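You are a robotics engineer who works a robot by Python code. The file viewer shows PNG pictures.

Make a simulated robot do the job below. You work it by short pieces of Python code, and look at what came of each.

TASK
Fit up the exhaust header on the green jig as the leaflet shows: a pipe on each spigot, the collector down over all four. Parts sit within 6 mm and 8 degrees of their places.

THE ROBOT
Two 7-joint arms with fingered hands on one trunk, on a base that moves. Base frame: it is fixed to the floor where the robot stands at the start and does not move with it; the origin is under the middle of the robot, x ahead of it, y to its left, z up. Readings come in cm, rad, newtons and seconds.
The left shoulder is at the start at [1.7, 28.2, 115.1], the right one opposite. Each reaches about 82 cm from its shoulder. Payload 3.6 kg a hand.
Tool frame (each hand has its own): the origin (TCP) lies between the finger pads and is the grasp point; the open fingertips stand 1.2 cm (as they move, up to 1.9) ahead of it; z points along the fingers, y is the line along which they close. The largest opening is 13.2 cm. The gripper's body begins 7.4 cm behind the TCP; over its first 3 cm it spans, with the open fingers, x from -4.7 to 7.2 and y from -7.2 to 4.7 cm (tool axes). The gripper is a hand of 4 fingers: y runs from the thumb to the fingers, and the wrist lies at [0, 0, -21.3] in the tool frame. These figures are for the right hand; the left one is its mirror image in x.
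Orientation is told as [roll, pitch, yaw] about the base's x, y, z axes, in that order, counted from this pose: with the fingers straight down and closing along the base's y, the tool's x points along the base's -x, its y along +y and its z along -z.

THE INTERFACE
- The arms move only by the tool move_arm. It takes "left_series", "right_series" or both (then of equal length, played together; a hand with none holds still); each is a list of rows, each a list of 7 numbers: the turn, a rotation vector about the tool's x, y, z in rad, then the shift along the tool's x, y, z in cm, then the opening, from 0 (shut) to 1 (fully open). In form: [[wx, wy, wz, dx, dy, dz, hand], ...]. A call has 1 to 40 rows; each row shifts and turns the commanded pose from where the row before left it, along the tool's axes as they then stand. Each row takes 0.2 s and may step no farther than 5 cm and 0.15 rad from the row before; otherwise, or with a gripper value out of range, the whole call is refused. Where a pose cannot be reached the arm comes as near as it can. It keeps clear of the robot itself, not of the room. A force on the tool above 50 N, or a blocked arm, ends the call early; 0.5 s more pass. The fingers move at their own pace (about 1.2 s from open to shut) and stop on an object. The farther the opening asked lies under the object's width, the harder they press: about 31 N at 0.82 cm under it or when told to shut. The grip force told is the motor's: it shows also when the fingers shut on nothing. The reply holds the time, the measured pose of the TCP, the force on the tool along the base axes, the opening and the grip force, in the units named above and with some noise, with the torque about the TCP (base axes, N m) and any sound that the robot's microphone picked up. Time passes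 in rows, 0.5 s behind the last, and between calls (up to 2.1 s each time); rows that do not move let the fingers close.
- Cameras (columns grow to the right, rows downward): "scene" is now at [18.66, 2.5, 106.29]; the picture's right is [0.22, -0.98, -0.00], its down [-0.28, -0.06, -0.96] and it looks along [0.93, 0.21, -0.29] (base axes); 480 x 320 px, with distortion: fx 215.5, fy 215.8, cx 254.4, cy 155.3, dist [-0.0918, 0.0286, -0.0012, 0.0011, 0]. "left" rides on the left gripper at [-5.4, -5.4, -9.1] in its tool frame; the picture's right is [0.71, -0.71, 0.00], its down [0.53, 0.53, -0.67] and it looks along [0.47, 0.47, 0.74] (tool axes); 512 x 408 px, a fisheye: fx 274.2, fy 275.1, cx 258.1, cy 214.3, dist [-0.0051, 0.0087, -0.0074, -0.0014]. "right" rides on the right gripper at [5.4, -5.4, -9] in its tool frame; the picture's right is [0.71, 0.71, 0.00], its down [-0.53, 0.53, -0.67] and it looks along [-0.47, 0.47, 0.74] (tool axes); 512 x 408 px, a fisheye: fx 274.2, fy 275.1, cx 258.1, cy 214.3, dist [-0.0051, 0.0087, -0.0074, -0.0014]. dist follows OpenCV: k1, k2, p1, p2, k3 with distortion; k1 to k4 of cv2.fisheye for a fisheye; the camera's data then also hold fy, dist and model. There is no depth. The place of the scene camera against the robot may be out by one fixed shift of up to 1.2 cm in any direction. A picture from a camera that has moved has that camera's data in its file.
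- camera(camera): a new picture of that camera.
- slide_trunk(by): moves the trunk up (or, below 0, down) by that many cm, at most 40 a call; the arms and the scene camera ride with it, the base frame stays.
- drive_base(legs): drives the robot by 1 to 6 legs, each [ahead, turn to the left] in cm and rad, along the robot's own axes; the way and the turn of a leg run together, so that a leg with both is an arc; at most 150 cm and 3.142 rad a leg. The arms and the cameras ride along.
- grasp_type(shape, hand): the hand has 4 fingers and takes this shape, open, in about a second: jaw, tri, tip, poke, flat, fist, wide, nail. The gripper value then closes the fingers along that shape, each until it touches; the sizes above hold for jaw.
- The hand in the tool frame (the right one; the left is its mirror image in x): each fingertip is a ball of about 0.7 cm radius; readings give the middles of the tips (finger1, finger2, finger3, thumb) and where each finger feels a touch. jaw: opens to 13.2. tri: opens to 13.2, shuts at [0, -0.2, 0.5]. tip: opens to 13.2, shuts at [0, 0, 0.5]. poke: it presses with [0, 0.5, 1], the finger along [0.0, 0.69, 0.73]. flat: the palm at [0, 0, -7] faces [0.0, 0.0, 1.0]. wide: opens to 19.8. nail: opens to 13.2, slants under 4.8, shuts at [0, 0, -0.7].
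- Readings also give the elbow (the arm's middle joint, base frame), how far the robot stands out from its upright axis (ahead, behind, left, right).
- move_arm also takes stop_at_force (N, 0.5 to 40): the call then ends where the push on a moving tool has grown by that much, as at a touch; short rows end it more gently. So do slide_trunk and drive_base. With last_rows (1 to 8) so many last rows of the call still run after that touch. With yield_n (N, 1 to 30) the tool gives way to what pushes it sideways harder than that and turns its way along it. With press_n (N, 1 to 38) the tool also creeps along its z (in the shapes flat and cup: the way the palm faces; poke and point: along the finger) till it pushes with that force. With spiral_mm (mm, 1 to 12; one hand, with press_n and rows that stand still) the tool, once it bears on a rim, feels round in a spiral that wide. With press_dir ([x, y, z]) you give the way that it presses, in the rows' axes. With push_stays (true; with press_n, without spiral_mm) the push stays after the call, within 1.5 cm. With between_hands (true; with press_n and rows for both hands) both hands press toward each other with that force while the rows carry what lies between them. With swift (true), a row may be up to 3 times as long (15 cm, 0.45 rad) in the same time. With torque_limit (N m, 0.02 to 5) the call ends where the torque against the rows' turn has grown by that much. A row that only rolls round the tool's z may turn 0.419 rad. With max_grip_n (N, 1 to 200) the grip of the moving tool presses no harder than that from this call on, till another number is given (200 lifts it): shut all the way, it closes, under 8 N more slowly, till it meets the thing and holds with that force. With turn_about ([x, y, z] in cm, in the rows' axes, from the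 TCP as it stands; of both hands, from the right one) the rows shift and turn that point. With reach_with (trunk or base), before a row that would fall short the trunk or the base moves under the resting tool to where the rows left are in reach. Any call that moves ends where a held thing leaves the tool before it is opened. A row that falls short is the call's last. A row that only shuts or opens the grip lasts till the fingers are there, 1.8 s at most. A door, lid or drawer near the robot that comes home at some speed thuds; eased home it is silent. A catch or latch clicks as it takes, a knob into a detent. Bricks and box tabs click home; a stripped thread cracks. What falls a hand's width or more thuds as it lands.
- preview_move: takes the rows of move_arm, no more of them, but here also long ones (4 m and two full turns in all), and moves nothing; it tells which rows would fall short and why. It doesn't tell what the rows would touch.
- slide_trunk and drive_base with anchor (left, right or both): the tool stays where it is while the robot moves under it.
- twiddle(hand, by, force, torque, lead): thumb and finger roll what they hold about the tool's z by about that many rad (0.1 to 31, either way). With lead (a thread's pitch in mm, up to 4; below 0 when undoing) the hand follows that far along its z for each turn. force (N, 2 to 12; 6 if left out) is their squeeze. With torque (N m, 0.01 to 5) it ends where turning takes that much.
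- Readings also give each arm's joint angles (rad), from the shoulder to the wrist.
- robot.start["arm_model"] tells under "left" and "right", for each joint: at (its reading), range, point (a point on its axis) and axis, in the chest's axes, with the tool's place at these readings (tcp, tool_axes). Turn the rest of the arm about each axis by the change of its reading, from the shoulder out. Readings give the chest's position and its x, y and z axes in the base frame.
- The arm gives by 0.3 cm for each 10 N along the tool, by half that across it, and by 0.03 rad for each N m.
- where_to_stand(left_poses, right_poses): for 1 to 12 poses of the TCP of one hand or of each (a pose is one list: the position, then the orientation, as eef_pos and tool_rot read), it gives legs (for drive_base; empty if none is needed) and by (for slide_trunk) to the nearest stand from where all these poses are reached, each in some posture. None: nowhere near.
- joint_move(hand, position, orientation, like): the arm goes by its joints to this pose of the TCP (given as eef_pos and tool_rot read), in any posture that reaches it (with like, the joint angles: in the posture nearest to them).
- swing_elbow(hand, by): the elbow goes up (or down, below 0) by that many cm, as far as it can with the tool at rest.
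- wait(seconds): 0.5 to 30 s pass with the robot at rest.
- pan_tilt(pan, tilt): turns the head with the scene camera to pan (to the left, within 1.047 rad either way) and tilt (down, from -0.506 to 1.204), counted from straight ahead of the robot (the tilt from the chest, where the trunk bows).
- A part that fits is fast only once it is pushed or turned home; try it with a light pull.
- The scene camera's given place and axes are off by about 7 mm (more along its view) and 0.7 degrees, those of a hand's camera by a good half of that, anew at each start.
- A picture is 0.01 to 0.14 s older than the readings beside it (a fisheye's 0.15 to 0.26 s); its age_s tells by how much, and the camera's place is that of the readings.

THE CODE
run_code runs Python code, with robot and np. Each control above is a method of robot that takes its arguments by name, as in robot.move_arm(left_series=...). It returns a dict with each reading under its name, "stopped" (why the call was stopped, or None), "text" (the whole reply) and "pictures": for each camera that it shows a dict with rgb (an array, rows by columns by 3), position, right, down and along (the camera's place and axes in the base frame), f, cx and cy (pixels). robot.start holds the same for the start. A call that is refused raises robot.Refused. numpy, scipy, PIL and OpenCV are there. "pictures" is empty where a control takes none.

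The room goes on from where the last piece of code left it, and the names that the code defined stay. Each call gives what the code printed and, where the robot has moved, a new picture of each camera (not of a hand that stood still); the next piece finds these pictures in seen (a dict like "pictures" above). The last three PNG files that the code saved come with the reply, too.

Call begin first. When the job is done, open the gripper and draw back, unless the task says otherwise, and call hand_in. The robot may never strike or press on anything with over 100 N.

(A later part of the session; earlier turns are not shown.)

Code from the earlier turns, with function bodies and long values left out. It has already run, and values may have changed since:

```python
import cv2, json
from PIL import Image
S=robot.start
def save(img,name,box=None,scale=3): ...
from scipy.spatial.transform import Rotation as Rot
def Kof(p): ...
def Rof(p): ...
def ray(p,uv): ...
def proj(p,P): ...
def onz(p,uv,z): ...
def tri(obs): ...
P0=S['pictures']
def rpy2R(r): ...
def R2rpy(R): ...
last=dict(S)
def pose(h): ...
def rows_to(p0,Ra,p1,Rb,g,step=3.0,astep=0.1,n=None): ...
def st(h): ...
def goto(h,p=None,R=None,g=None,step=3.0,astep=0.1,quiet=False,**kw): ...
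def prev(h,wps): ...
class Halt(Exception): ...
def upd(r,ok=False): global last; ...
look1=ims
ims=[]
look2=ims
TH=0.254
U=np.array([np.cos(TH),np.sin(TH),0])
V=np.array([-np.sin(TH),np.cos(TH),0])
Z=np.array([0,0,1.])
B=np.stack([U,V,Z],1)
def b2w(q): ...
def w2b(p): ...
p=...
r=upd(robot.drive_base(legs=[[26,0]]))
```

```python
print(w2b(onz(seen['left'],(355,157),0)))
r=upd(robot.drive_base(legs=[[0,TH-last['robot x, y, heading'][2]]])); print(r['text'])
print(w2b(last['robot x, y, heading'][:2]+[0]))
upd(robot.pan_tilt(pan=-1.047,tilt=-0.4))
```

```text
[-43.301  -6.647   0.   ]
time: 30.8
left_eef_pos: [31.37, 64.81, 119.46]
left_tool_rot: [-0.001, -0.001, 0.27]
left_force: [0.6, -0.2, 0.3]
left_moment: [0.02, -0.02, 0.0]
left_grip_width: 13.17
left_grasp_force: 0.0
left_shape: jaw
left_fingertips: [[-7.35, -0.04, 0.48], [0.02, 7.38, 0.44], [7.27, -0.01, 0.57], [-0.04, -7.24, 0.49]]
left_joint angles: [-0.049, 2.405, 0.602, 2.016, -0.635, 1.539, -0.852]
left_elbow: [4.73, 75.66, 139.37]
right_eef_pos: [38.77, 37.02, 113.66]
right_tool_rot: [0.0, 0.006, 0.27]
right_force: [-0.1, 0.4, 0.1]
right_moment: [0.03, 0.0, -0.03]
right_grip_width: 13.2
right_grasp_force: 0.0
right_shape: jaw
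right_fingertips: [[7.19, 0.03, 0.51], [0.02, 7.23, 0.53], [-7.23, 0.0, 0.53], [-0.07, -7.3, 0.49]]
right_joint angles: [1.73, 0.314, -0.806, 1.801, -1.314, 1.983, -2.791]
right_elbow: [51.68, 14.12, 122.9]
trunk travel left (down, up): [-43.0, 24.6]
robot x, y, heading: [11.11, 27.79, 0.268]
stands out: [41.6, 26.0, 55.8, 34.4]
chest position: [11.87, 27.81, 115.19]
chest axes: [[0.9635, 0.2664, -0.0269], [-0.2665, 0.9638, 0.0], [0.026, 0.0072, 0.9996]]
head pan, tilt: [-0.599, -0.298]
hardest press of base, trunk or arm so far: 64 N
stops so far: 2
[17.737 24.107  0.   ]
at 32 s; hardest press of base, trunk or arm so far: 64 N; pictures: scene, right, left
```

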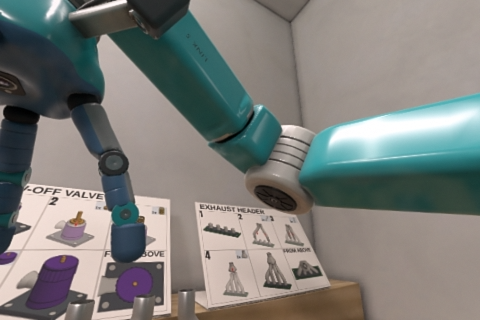

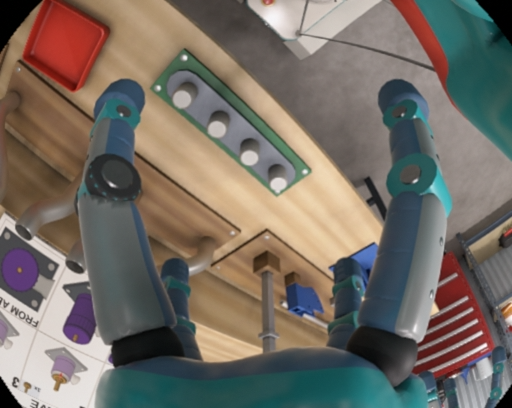

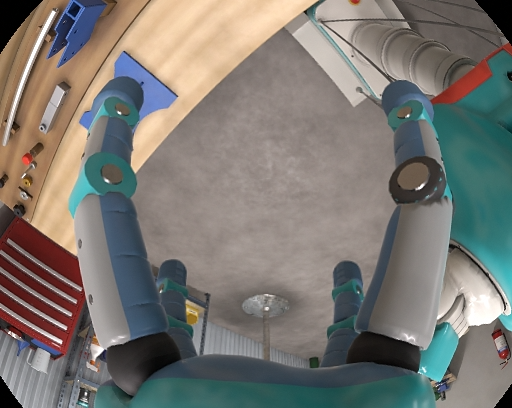

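```python
ims=[]
for pan,tilt in [(1.047,-0.5),(0.3,-0.5),(-1.047,-0.5),(0,0.5)]:
    upd(robot.pan_tilt(pan=pan,tilt=tilt)); r=upd(robot.camera(camera='scene')); ims.append(r['pictures']['scene'])
look3=ims
save(np.vstack([np.hstack([ims[0]['rgb'],ims[1]['rgb']]),np.hstack([ims[2]['rgb'],ims[3]['rgb']])]),'a.png',scale=1.6)
```

```text
at 38 s; hardest press of base, trunk or arm so far: 64 N; pictures: scene, a.png
```

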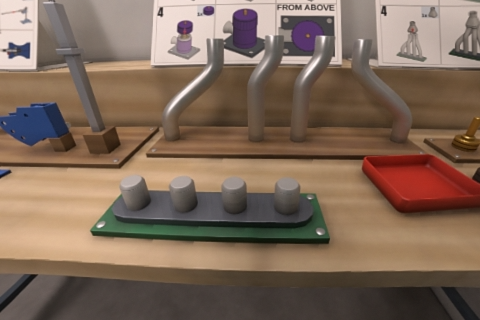

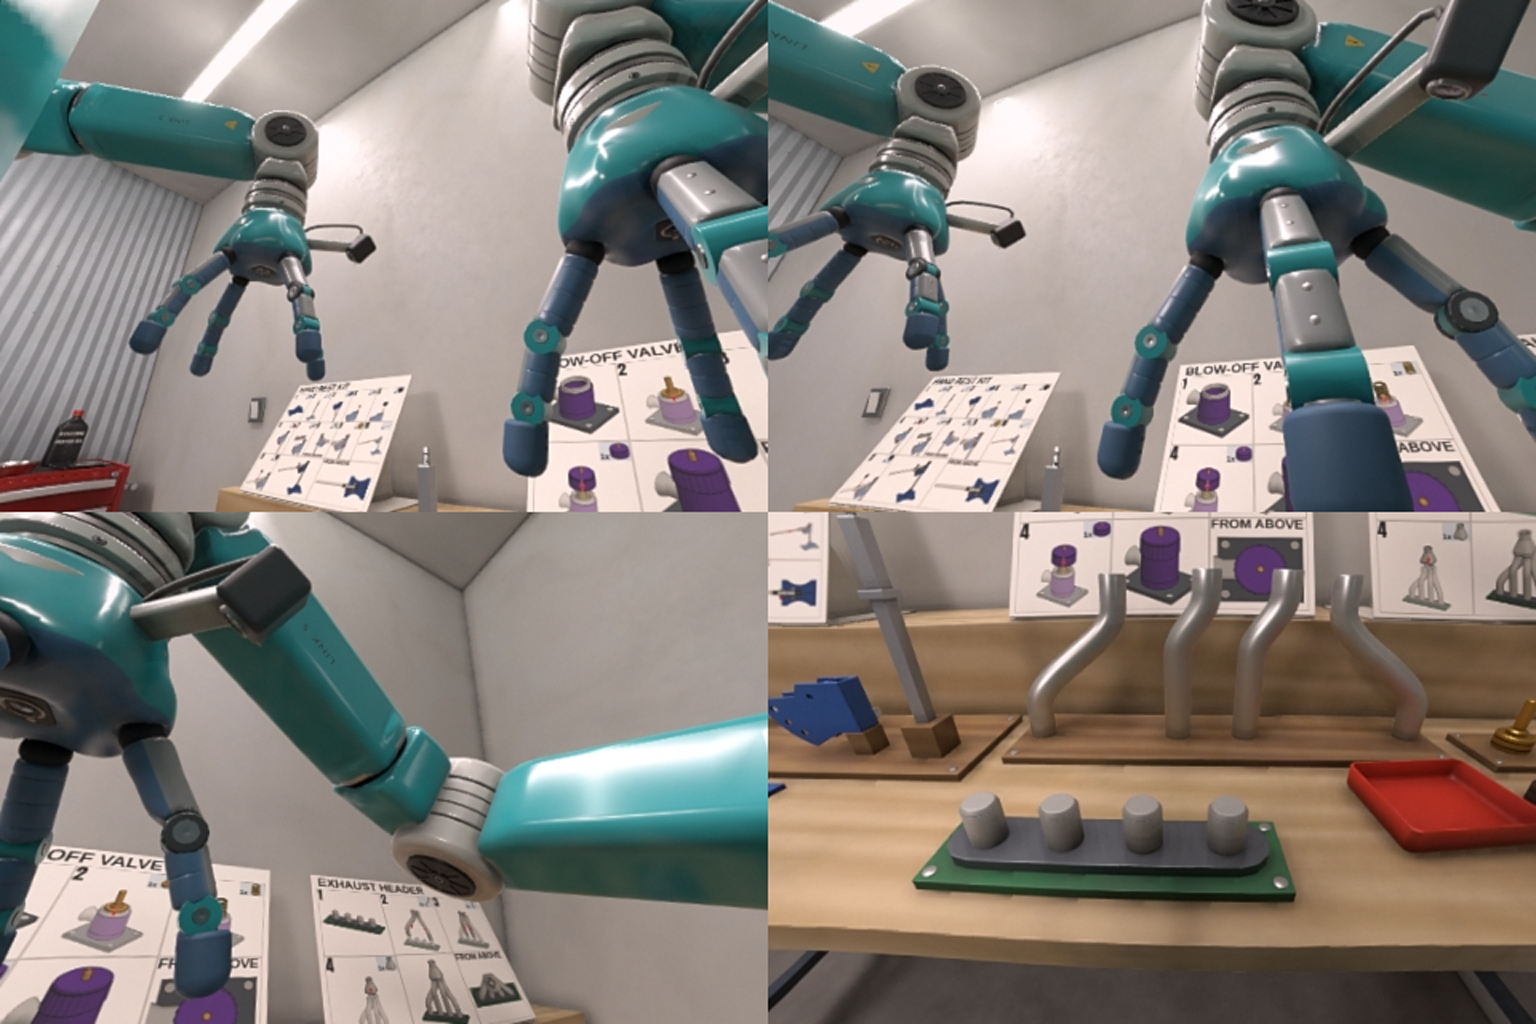

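```python
def cam(c): return upd(robot.camera(camera=c))['pictures'][c]
SC={}
SC['lo_jig']=look3[3]
upd(robot.pan_tilt(pan=-0.15,tilt=0.3)); SC['lo']=cam('scene')
upd(robot.pan_tilt(pan=-1.0,tilt=0.3)); SC['lo_coll']=cam('scene')
upd(robot.pan_tilt(pan=-0.1,tilt=0.55))
for i in range(3):
    upd(robot.slide_trunk(by=6,stop_at_force=10))
    SC['up%d'%i]=cam('scene')
print(last['chest position'],last['left_elbow'],last['right_elbow']); st('left'); st('right')
save(SC['up2']['rgb'],'a.png',scale=3)
save(SC['lo']['rgb'],'b.png',scale=3)
```

```text
[11.44, 27.74, 132.98] [4.12, 74.19, 158.0] [50.97, 13.63, 141.1]
left pos [31.57, 64.81, 137.14] rot [-0.001, 0.0, 0.27] F [-0.2, 0.5, 1.7] M [-0.03, 0.0, -0.03] w 13.17 gf 0.0 t 55.8
right pos [38.73, 36.95, 131.52] rot [0.0, 0.008, 0.271] F [0.8, 0.3, 1.0] M [0.02, 0.0, 0.0] w 13.2 gf 0.1 t 55.8
at 56 s; hardest press of base, trunk or arm so far: 64 N; pictures: scene, right, left, a.png, b.png
```

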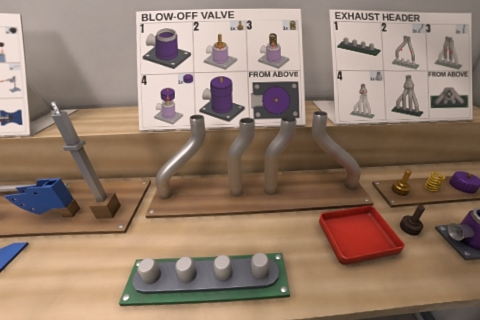

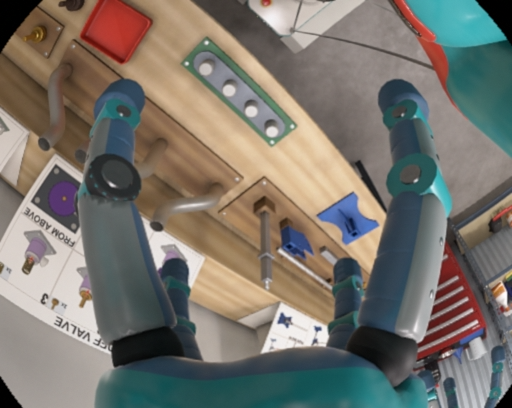

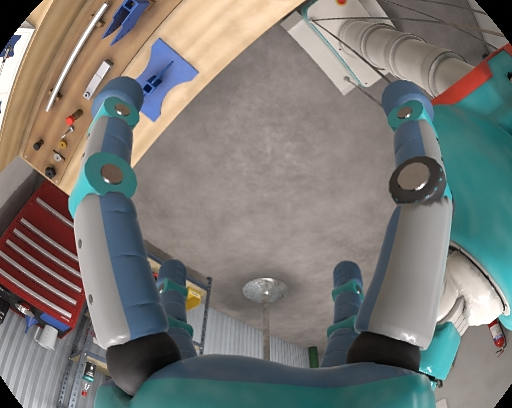

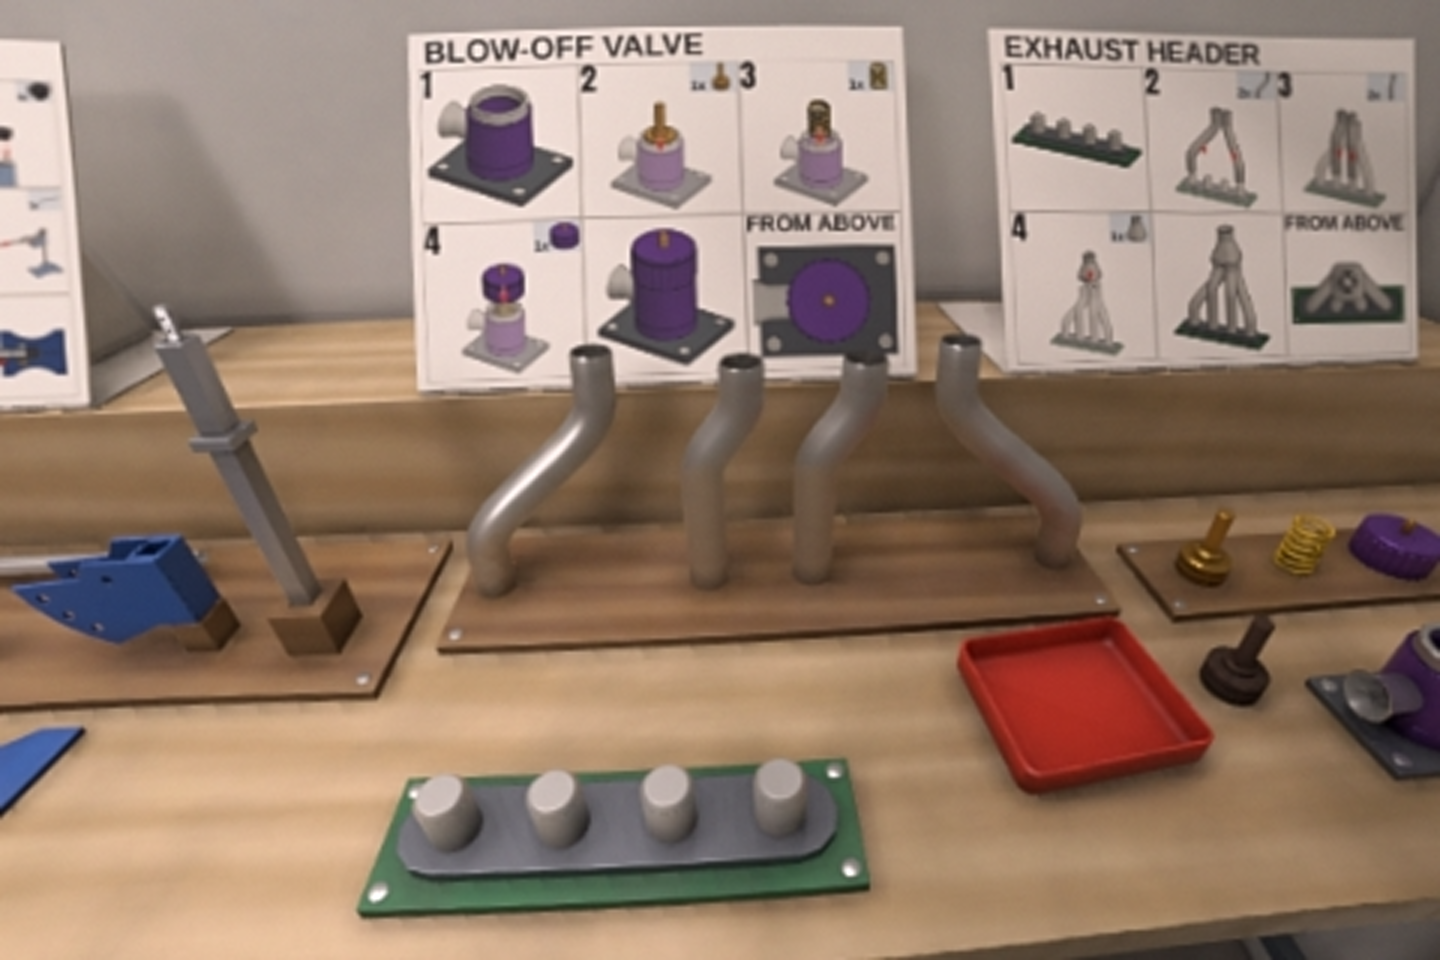

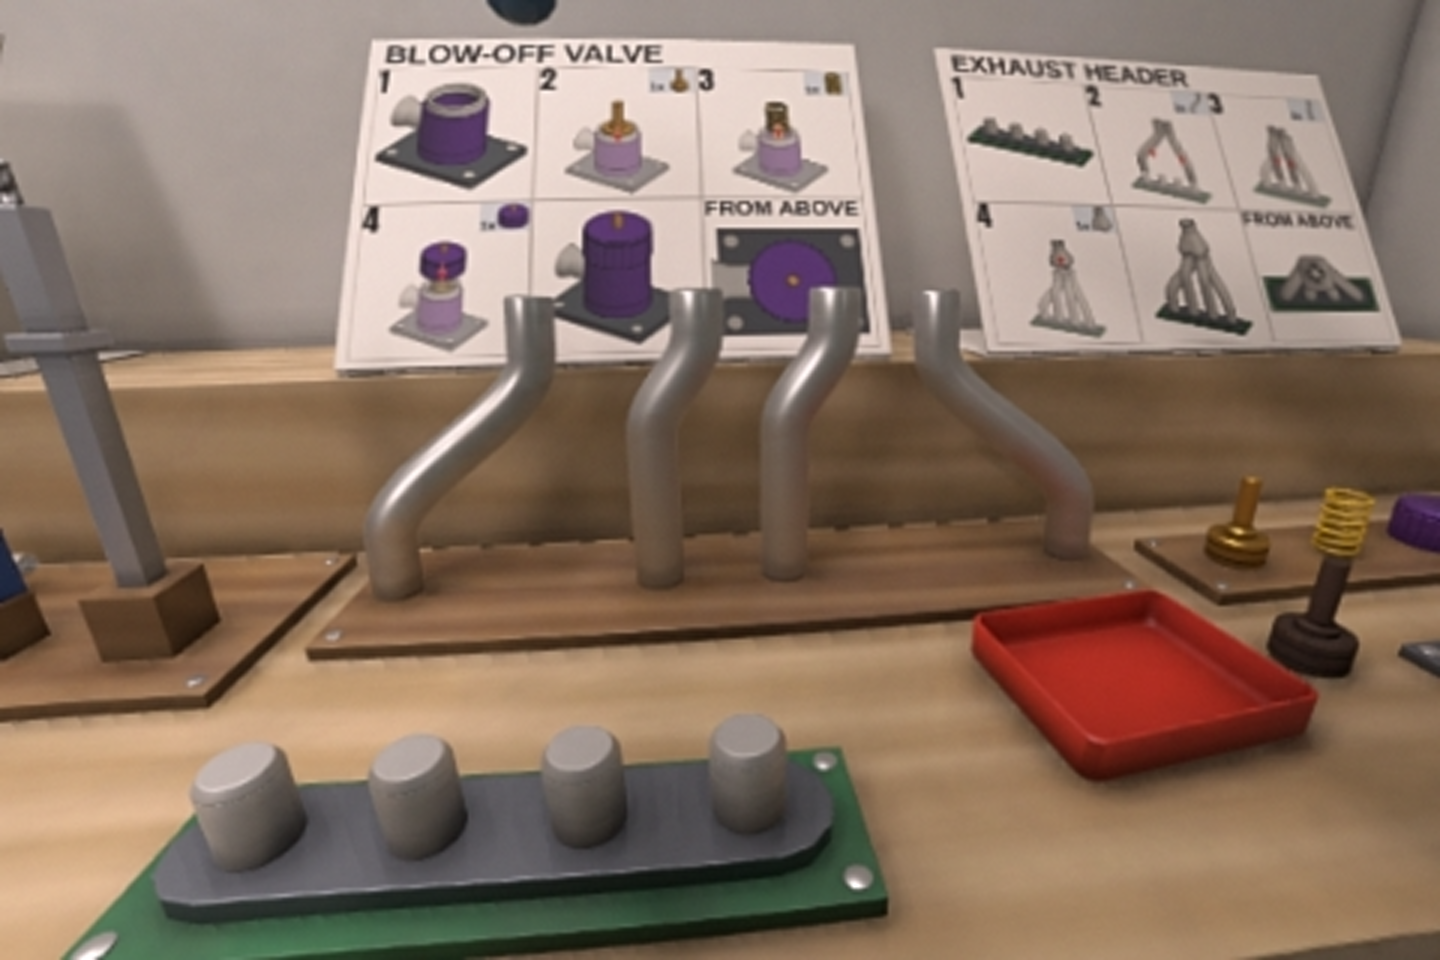

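```python
def us(uv,s=3,o=(0,0)): return (np.array(uv,float)+0.5)/s-0.5+np.array(o)
T={'TL':[(990,30),(935,48),(737,96)],'TR':[(1414,40),(1318,76),(1092,101)],'BL':[(1010,372),(990,353),(740,333)],'BR':[(1418,358),(1400,348),(1135,333)],
't1':[(591,352),(529,298),(380,295)],'t2':[(741,361),(696,290),(474,289)],'t3':[(865,357),(834,289),(568,286)],'t4':[(960,342),(937,291),(665,290)],
'b1':[(492,585),(398,590),(292,492)],'b2':[(709,578),(660,580),(463,492)],'b3':[(812,573),(783,572),(551,492)],'b4':[(1056,558),(1066,551),(775,490)],
's1':[(440,797),(240,768),(120,540)],'s2':[(553,793),(411,760),(205,540)],'s3':[(666,788),(581,750),(292,541)],'s4':[(779,781),(747,737),(382,541)]}
for k,v in T.items():
    X,e=tri([(SC['up2'],us(v[0])),(SC['lo'],us(v[1])),(P0['scene'],us(v[2]))]); print(k,w2b(X),e)
```

```text
TL [ 99.436  -1.56  126.043] [array([ 0. , -0.5]), array([0.3, 0.4]), array([-0.2,  0. ])]
TR [ 99.876 -43.389 126.438] [array([ 1. , -0.8]), array([-0.2,  0.2]), array([-0.3,  0.4])]
BL [ 84.631  -1.81  100.357] [array([ 0.1, -0.2]), array([ 0.1, -0.5]), array([-0.2,  0.6])]
BR [ 85.401 -43.665 100.48 ] [array([ 0.4, -0.4]), array([ 0.2, -0.3]), array([-0.3,  0.7])]
t1 [ 80.315  31.931 104.862] [array([ 0.1, -0.1]), array([-0.,  0.]), array([-0.1,  0.1])]
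t2 [ 76.633  21.356 105.288] [array([ 0.2, -0.2]), array([-0. ,  0.2]), array([-0.1,  0. ])]
t3 [ 76.452  12.976 105.363] [array([ 0.2, -0.1]), array([-0.1, -0.1]), array([-0.1,  0.2])]
t4 [ 79.854   4.985 104.983] [array([ 0.4, -0.2]), array([-0.3,  0.7]), array([-0.1, -0.3])]
b1 [76.791 41.913 86.599] [array([ 0.7, -0.1]), array([-1. , -0.3]), array([0.1, 0.2])]
b2 [76.054 24.369 86.797] [array([0. , 0.3]), array([-0.2, -0.5]), array([0.2, 0.1])]
b3 [76.108 15.987 86.751] [array([-0.2,  0.1]), array([ 0.1, -0.2]), array([0.1, 0. ])]
b4 [75.975 -5.054 86.864] [array([-0.1, -0. ]), array([0.1, 0.2]), array([ 0.1, -0.2])]
s1 [55.813 38.393 90.501] [array([ 0.4, -0.2]), array([-0.6, -0. ]), array([-0.1,  0.1])]
s2 [55.701 32.499 90.547] [array([ 0.3, -0. ]), array([-0.5, -0.2]), array([-0. ,  0.1])]
s3 [55.686 26.635 90.497] [array([ 0.5, -0.2]), array([-0.5,  0. ]), array([-0.1,  0.1])]
s4 [55.693 20.718 90.475] [array([ 0.5, -0.4]), array([-0.4,  0.1]), array([-0.4,  0.2])]
at 56 s; hardest press of base, trunk or arm so far: 64 N; pictures: none, as the robot has not moved
```

```python
CT={}
for h in ['left','right']:
    Rt=rpy2R(S[h+'_tool_rot']); p=P0[h]
    CT[h]=(Rt.T@(p['position']-np.array(S[h+'_eef_pos'])),Rt.T@Rof(p)); print(CT[h])
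CT['right']=(np.array([5.4,-5.4,-9.05]),CT['right'][1]); CT['left']=(np.array([-5.4,-5.4,-9.08]),CT['left'][1])
def campose(h,cpos,along,down):
    a=np.array(along,float); a/=np.linalg.norm(a); d=np.array(down,float); d-=a*(a@d); d/=np.linalg.norm(d); r=np.cross(d,a)
    Rt=np.stack([r,d,a],1)@CT[h][1].T
    return np.array(cpos)-Rt@CT[h][0],Rt
def tipsw(p,R,rad=7.9): return w2b(np.array([p+R@np.array(t) for t in [(rad,0,1.2),(0,rad,1.2),(-rad,0,1.2),(0,-rad,1.2)]]))
p,R=campose('right',b2w([67,-26,124]),b2w([0.94,0,-0.34]),Z)
print(w2b(p),R2rpy(R)); print(tipsw(p,R))
prev('right',[(b2w([60,-5,130]),R),(p,R)])
```

```text
(array([-5.375, -5.375, -9.11 ]), array([[ 0.707,  0.526,  0.472],
       [-0.707,  0.527,  0.471],
       [-0.001, -0.667,  0.745]]))
(array([ 5.421, -5.44 , -9.205]), array([[ 0.708, -0.527, -0.47 ],
       [ 0.706,  0.525,  0.474],
       [-0.003, -0.668,  0.744]]))
[ 78.009 -26.038 119.637] [ 0.361 -0.343 -0.596]
[[ 73.668 -20.451 115.924]
 [ 83.512 -20.462 121.208]
 [ 83.484 -31.634 121.236]
 [ 73.64  -31.623 115.952]]
right hand would fall short: row 5, 6, 7 (row 5: joint 7 at its end (1 is at the shoulder); short by 1.1 cm and 0.0 rad; another posture of the arm reaches the last pose; with reach_with the robot looks for a place from which the rows are in reach)
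right fingertips at the last pose, as now bent (base frame): [[76.7, -1.8, 117.0], [85.4, 0.5, 121.9], [87.9, -9.4, 121.9], [79.2, -11.7, 117.0]]
at 56 s; hardest press of base, trunk or arm so far: 64 N; pictures: scene
```

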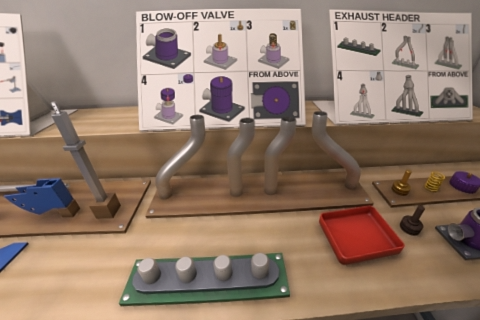

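```python
AM=S['arm_model']
def fk(h,q):
    m=AM[h]; T=np.eye(4); pts=[]
    for i in range(7):
        a=np.array(m['axis'][i]); a=a/np.linalg.norm(a); pt=np.array(m['point'][i])
        pts.append(T[:3,:3]@pt+T[:3,3])
        Ri=Rot.from_rotvec(a*(q[i]-m['at'][i])).as_matrix(); Ti=np.eye(4); Ti[:3,:3]=Ri; Ti[:3,3]=pt-Ri@pt; T=T@Ti
    p=T[:3,:3]@np.array(m['tcp'])+T[:3,3]; R=T[:3,:3]@np.array(m['tool_axes']).T
    C=np.array(last['chest axes']).T; c=np.array(last['chest position'])
    return C@p+c,C@R,np.array(pts)@C.T+c
for h in ['left','right']:
    p,R,pts=fk(h,last[h+'_joint angles']); print(p,R2rpy(R),pts[3],last[h+'_eef_pos'],last[h+'_elbow'])
def Rdown(yaw): return rpy2R([0,0,TH+yaw])
def jt(h): print(h,'q',last[h+'_joint angles'],'elbow(b)',w2b(last[h+'_elbow']),'tcp(b)',w2b(last[h+'_eef_pos']))
pL,RL=campose('right',b2w([68,-27,126]),b2w([0.8,0,-0.6]),-Z)
print(w2b(pL),R2rpy(RL)); print(tipsw(pL,RL))
wps=[(b2w([52,12,131]),Rdown(-1.5)),(b2w([58,0,131]),Rdown(-3.0)),(b2w([62,-10,129]),Rdown(-3.93)),(pL,RL)]
prev('right',wps)
```

```text
[ 31.456  64.705 137.412] [-0.001  0.001  0.271] [  4.123  74.237 158.17 ] [31.57, 64.81, 137.14] [4.12, 74.19, 158.0]
[ 38.761  36.938 131.71 ] [0.001 0.007 0.271] [ 51.166  13.617 141.058] [38.73, 36.95, 131.52] [50.97, 13.63, 141.1]
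[ 77.684 -26.962 119.185] [-1.694  0.781  1.741]
[[ 78.409 -32.549 124.851]
 [ 79.387 -32.538 113.721]
 [ 79.349 -21.366 113.729]
 [ 78.371 -21.377 124.859]]
right hand would fall short: row 21 (row 21: joint 5 at its end (1 is at the shoulder); short by 2.8 cm and 0.175 rad; another posture of the arm reaches the last pose; with reach_with the robot looks for a place from which the rows are in reach)
right fingertips at the last pose, as now bent (base frame): [[83.3, -11.6, 124.6], [84.2, -11.3, 114.4], [81.6, -1.5, 114.4], [80.7, -1.7, 124.6]]
at 56 s; hardest press of base, trunk or arm so far: 64 N; pictures: scene
```

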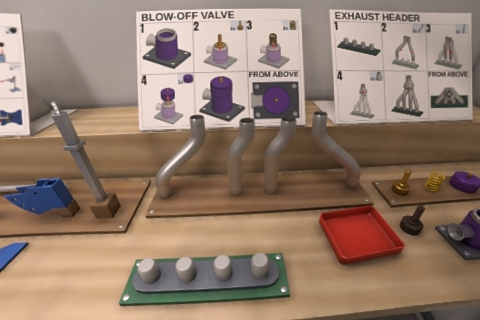

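```python
pL,RL=campose('right',b2w([69,-19,124]),b2w([0.8,-0.42,-0.45]),Z)
print(w2b(pL),R2rpy(RL)); print(tipsw(pL,RL))
wps=[(b2w([55,5,131]),Rdown(-1.0)),(b2w([68,-14,128]),RL),(pL,RL)]
prev('right',wps)
```

```text
[ 78.221 -23.885 118.403] [ 0.271 -0.266 -1.053]
[[ 76.624 -16.735 115.213]
 [ 85.814 -21.572 119.331]
 [ 80.599 -31.453 119.362]
 [ 71.409 -26.615 115.243]]
right hand would fall short: row 9 (row 9: joint 7 at its end (1 is at the shoulder); short by 1.6 cm and 0.0 rad; another posture of the arm reaches the last pose; with reach_with the robot looks for a place from which the rows are in reach)
right fingertips at the last pose, as now bent (base frame): [[78.5, 2.5, 116.3], [87.7, 0.3, 120.1], [85.4, -9.6, 120.1], [76.1, -7.5, 116.3]]
at 56 s; hardest press of base, trunk or arm so far: 64 N; pictures: scene
```

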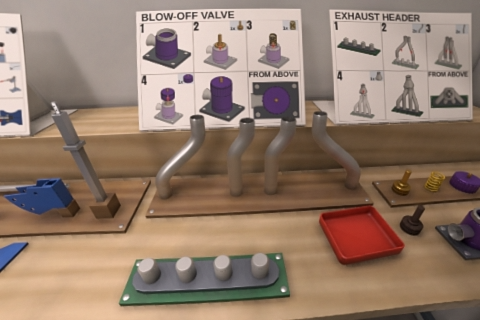

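```python
pL,RL=campose('right',b2w([72,-18,124]),b2w([0.68,-0.55,-0.5]),Z)
print(w2b(pL),R2rpy(RL)); print(tipsw(pL,RL))
wps=[(b2w([55,5,131]),Rdown(-1.2)),(b2w([68,-14,128]),RL),(pL,RL)]
r=prev('right',wps)
if 'short' not in r['text']:
    for p,R in wps[:2]:
        goto('right',p,R); jt('right')
```

```text
[ 79.827 -24.38  117.815] [ 0.228 -0.227 -1.239]
[[ 79.521 -16.946 114.901]
 [ 87.759 -23.623 118.418]
 [ 80.715 -32.296 118.451]
 [ 72.477 -25.618 114.933]]
every row is in reach
right fingertips at the last pose, as now bent (base frame): [[81.3, 3.0, 116.0], [90.1, -1.1, 119.2], [85.8, -10.3, 119.2], [76.9, -6.3, 116.0]]
right pos [52.07, 18.86, 131.12] rot [0.0, 0.0, -0.941] F [0.0, -0.3, -0.1] M [0.01, -0.02, 0.0] w 13.2 gf 0.1 t 59.6
  err [0.091 0.2   0.12 ] 0.005
right q [1.702, 1.101, -1.082, 1.981, -1.141, 1.766, -2.183] elbow(b) [ 45.937 -21.637 145.89 ] tcp(b) [ 55.138   5.171 131.12 ]
right pos [69.18, 3.19, 128.09] rot [0.227, -0.228, -1.242] F [-0.2, -0.4, 0.2] M [0.02, 0.01, 0.0] w 13.2 gf 0.1 t 61.6
  err [-0.156 -0.346  0.09 ] 0.0037
right q [1.532, 1.356, -1.176, 1.759, -1.613, 1.689, -2.506] elbow(b) [ 40.441 -27.845 143.16 ] tcp(b) [ 67.762 -14.296 128.09 ]
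at 62 s; hardest press of base, trunk or arm so far: 64 N; pictures: scene, right
```

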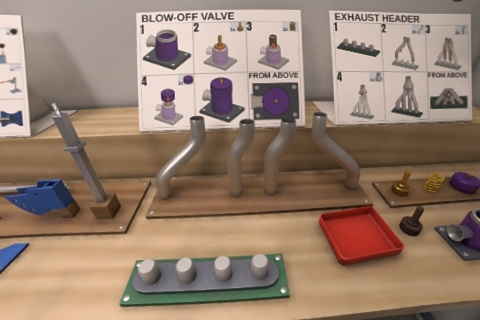

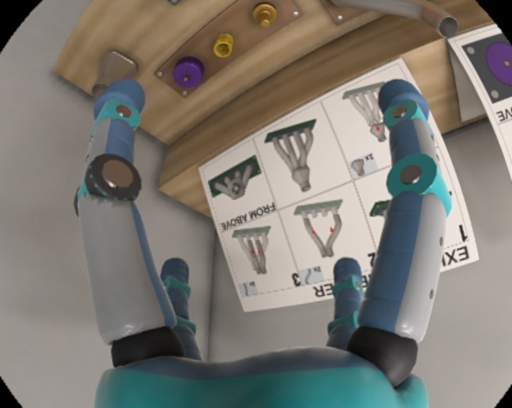

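```python
LF=[seen['right']]
goto('right',pL,RL); jt('right')
upd(robot.wait(seconds=0.5)); LF.append(cam('right'))
def rectify(p,O,ex,ey,w,h,ppc):
    xs=(np.arange(int(w*ppc))+0.5)/ppc; ys=(np.arange(int(h*ppc))+0.5)/ppc
    X,Y=np.meshgrid(xs,ys); P=O+X[...,None]*ex+Y[...,None]*ey
    uv=proj(p,P.reshape(-1,3)).reshape(X.shape+(2,)).astype(np.float32)
    return cv2.remap(p['rgb'],uv[...,0],uv[...,1],cv2.INTER_CUBIC)
TLc=b2w([99.5,-1.6,126.2]); ex=b2w([0.014,-1,0]); ey=b2w([-14.65,-0.2,-25.8]); ey/=np.linalg.norm(ey)
Image.fromarray(rectify(LF[1],TLc-ex-ey,ex,ey,44,32,32)).save('a.png')
```

```text
right pos [83.55, -3.58, 117.81] rot [0.229, -0.228, -1.24] F [-0.4, 0.7, -0.6] M [-0.01, 0.01, 0.02] w 13.2 gf 0.0 t 63.4
  err [ 0.158 -0.041 -0.005] 0.0017
right q [1.396, 1.105, -1.288, 1.035, -1.719, 1.386, -2.99] elbow(b) [ 46.077 -23.884 138.07 ] tcp(b) [ 79.97  -24.459 117.81 ]
at 64 s; hardest press of base, trunk or arm so far: 64 N; pictures: scene, right, a.png
```

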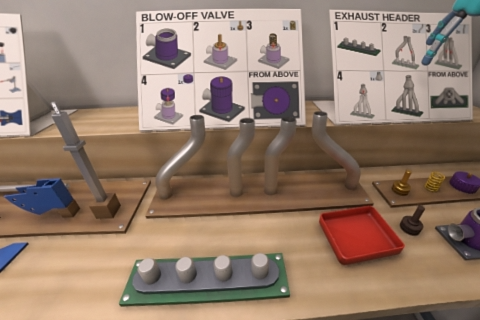

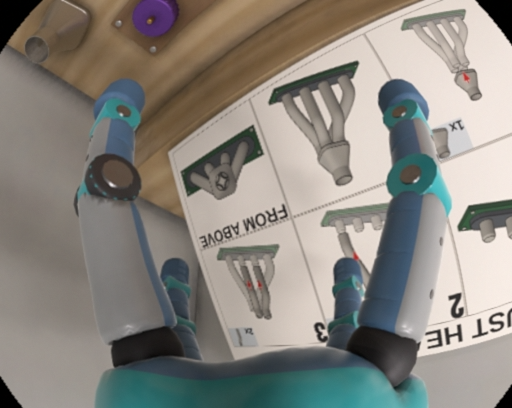

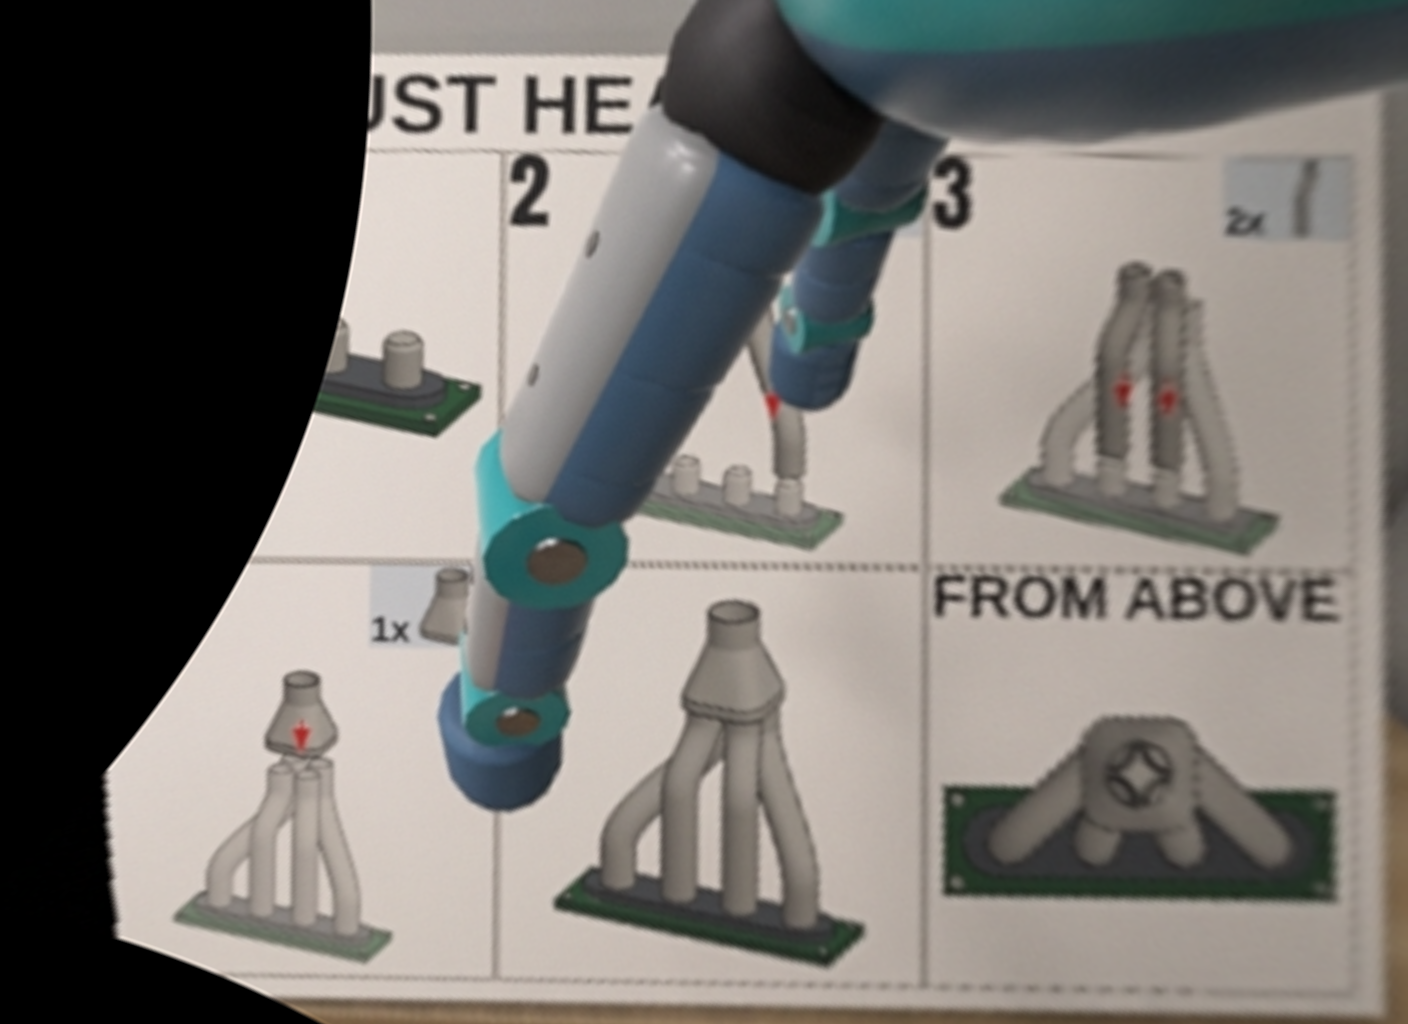

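```python
Image.fromarray(rectify(LF[1],TLc+27*ex+19*ey,ex,ey,15,10,80)).save('a.png')
Image.fromarray(rectify(LF[1],TLc+14*ex+16*ey,ex,ey,14,14,70)).save('b.png')
Image.fromarray(rectify(LF[0],TLc+14*ex+3*ey,ex,ey,28,14,45)).save('c.png')
```

```text
at 64 s; hardest press of base, trunk or arm so far: 64 N; pictures: a.png, b.png, c.png
```

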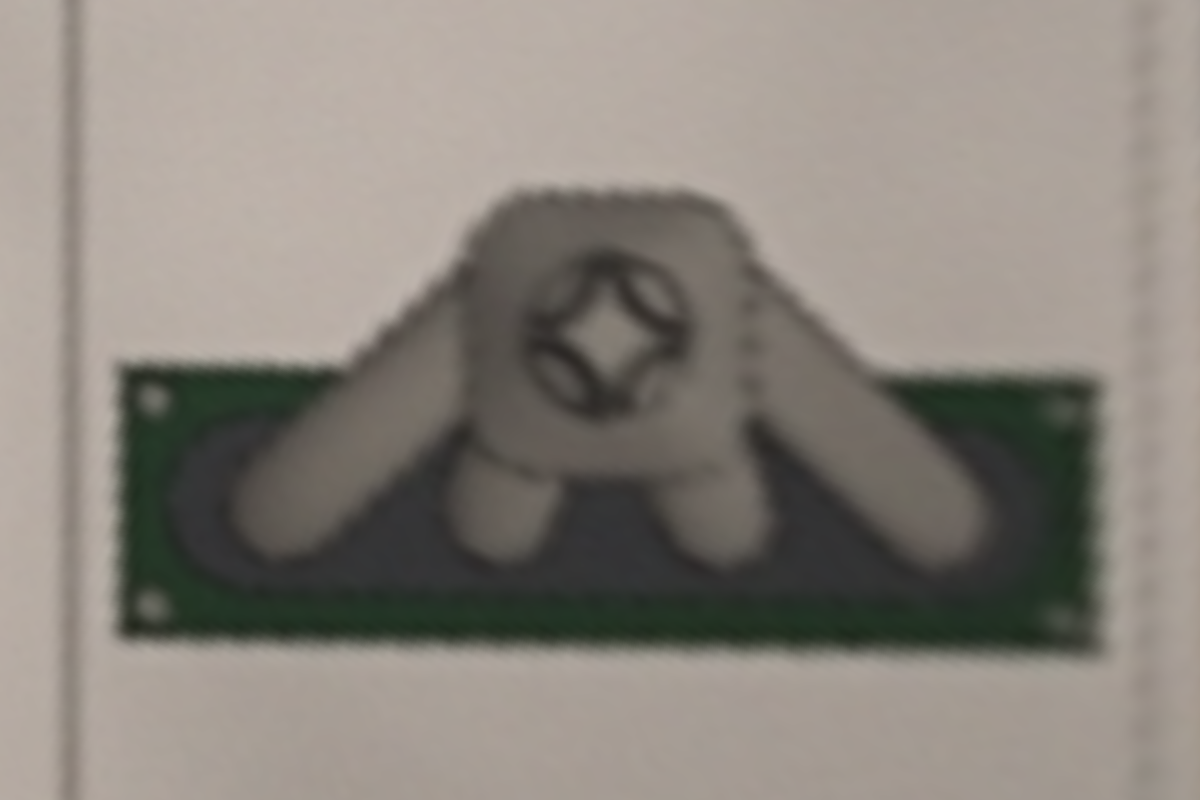

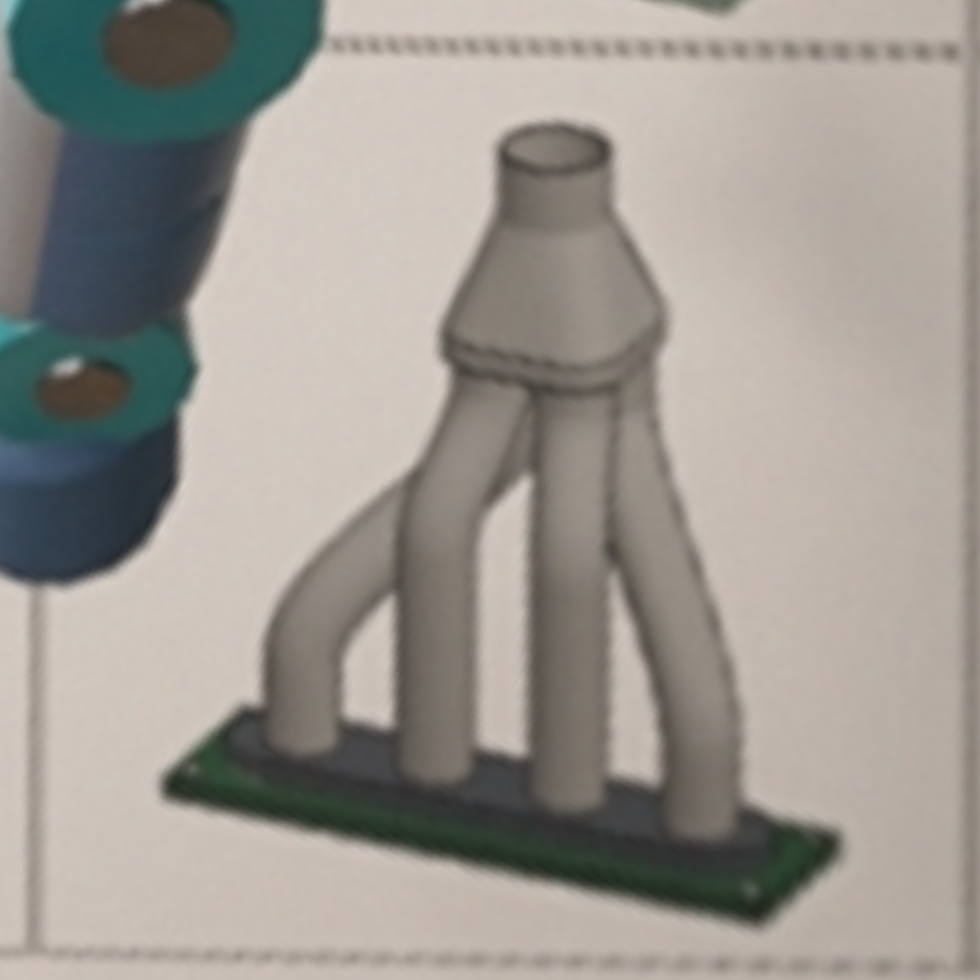

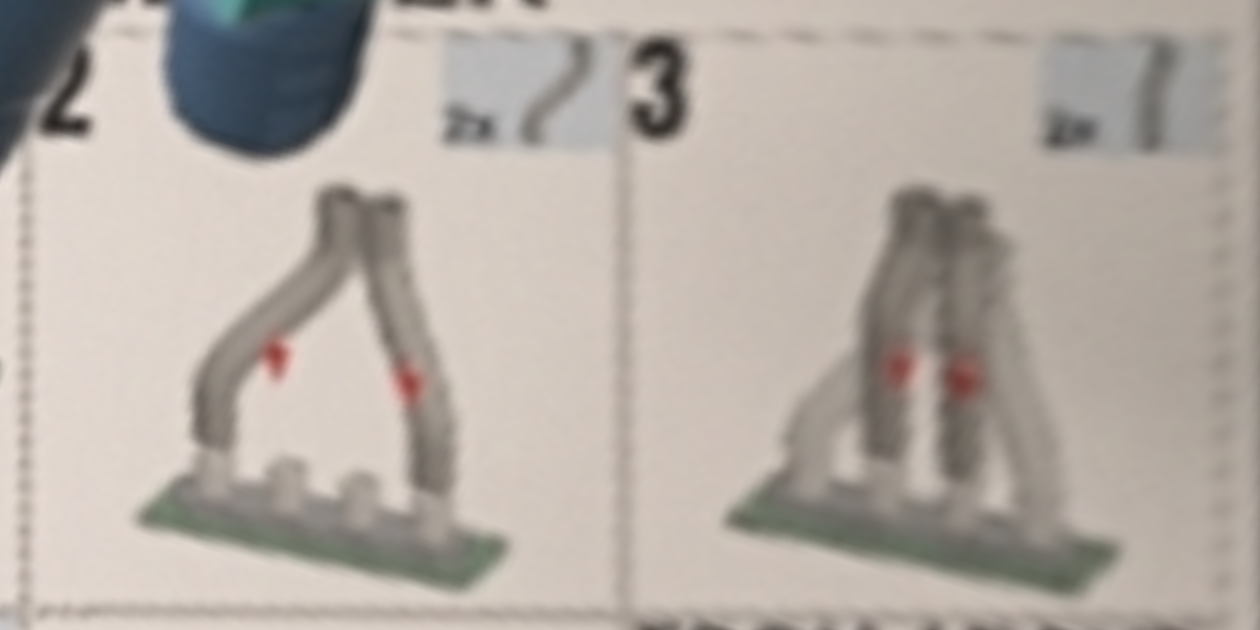

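```python
VIEWS=[]
def snap(c,tag):
    r=upd(robot.camera(camera=c)); p=r['pictures'][c]; p['cam']=c; p['tag']=tag
    if c!='scene':
        p['tcp'],p['Rt']=pose(c); p['q']=last[c+'_joint angles']
    VIEWS.append(p); return p
def settle(t=0.5): upd(robot.wait(seconds=t))
wps=[(b2w([70,-22,120]),Rdown(-2.0)),(b2w([62,-30,113]),Rdown(-2.36)),(b2w([68,-39,110]),Rdown(-3.3)),(b2w([59,-40,110]),Rdown(-2.5))]
r=prev('right',wps)
if 'short' not in r['text']:
    for i,(p,R) in enumerate(wps[:2]):
        goto('right',p,R); jt('right')
    settle(); snap('right','coll0')
```

```text
every row is in reach
right fingertips at the last pose, as now bent (base frame): [[71.6, -18.2, 109.5], [72.8, -28.3, 109.4], [62.7, -29.5, 109.4], [61.4, -19.3, 109.4]]
right pos [73.19, -3.76, 120.01] rot [-0.005, 0.004, -1.744] F [0.3, 0.3, 0.0] M [0.03, 0.01, 0.04] w 13.2 gf 0.0 t 65.8
  err [-0.092 -0.055  0.01 ] 0.0067
right q [1.363, 1.3, -1.206, 1.29, -1.436, 1.635, -2.41] elbow(b) [ 41.382 -28.038 139.09 ] tcp(b) [ 69.897 -22.03  120.01 ]
right pos [67.35, -13.36, 113.05] rot [0.002, 0.004, -2.109] F [1.1, -0.3, -0.1] M [0.01, 0.0, -0.01] w 13.2 gf 0.1 t 67.4
  err [-0.199  0.098  0.05 ] 0.0054
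right q [1.108, 1.588, -1.227, 1.534, -1.398, 1.395, -2.147] elbow(b) [ 33.278 -32.991 138.78 ] tcp(b) [ 61.832 -29.855 113.05 ]
at 68 s; hardest press of base, trunk or arm so far: 64 N; pictures: scene, right
```

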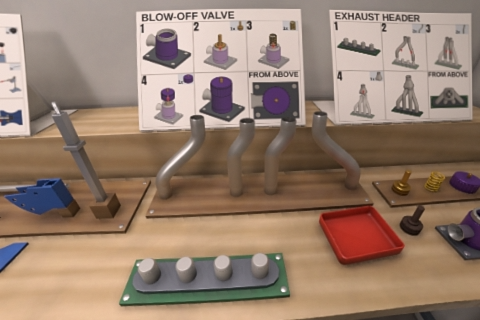

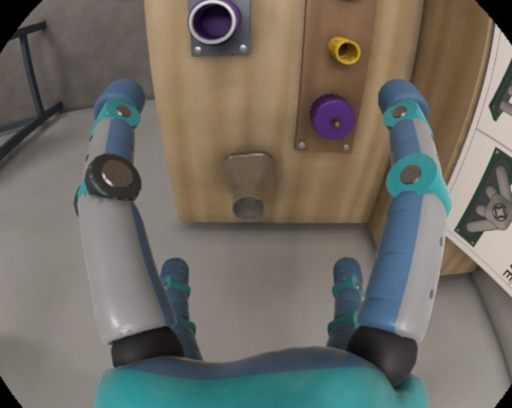

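```python
for i,(p,R) in enumerate(wps[2:]):
    goto('right',p,R); jt('right'); settle(); snap('right','coll%d'%(i+1))
save(np.hstack([VIEWS[1]['rgb'][:300,130:390],VIEWS[2]['rgb'][:300,130:390]]),'a.png',scale=3)
```

```text
right pos [75.81, -20.75, 109.86] rot [-0.001, -0.004, -3.046] F [-0.1, -0.6, 0.4] M [-0.01, 0.0, -0.01] w 13.2 gf 0.0 t 70.3
  err [ 0.192 -0.088 -0.14 ] 0.0041
right q [1.154, 1.257, -1.278, 0.738, -1.398, 1.443, -1.689] elbow(b) [ 41.233 -28.774 134.59 ] tcp(b) [ 68.164 -39.134 109.86 ]
right pos [67.14, -23.77, 110.07] rot [0.002, 0.0, -2.241] F [-0.5, 0.0, 0.4] M [-0.01, 0.03, 0.01] w 13.2 gf 0.2 t 72.8
  err [-0.018  0.121  0.07 ] 0.0054
right q [0.949, 1.621, -1.22, 1.283, -1.332, 1.311, -2.339] elbow(b) [ 31.454 -33.488 138.19 ] tcp(b) [ 59.013 -39.878 110.07 ]
at 73 s; hardest press of base, trunk or arm so far: 64 N; pictures: scene, right, a.png
```

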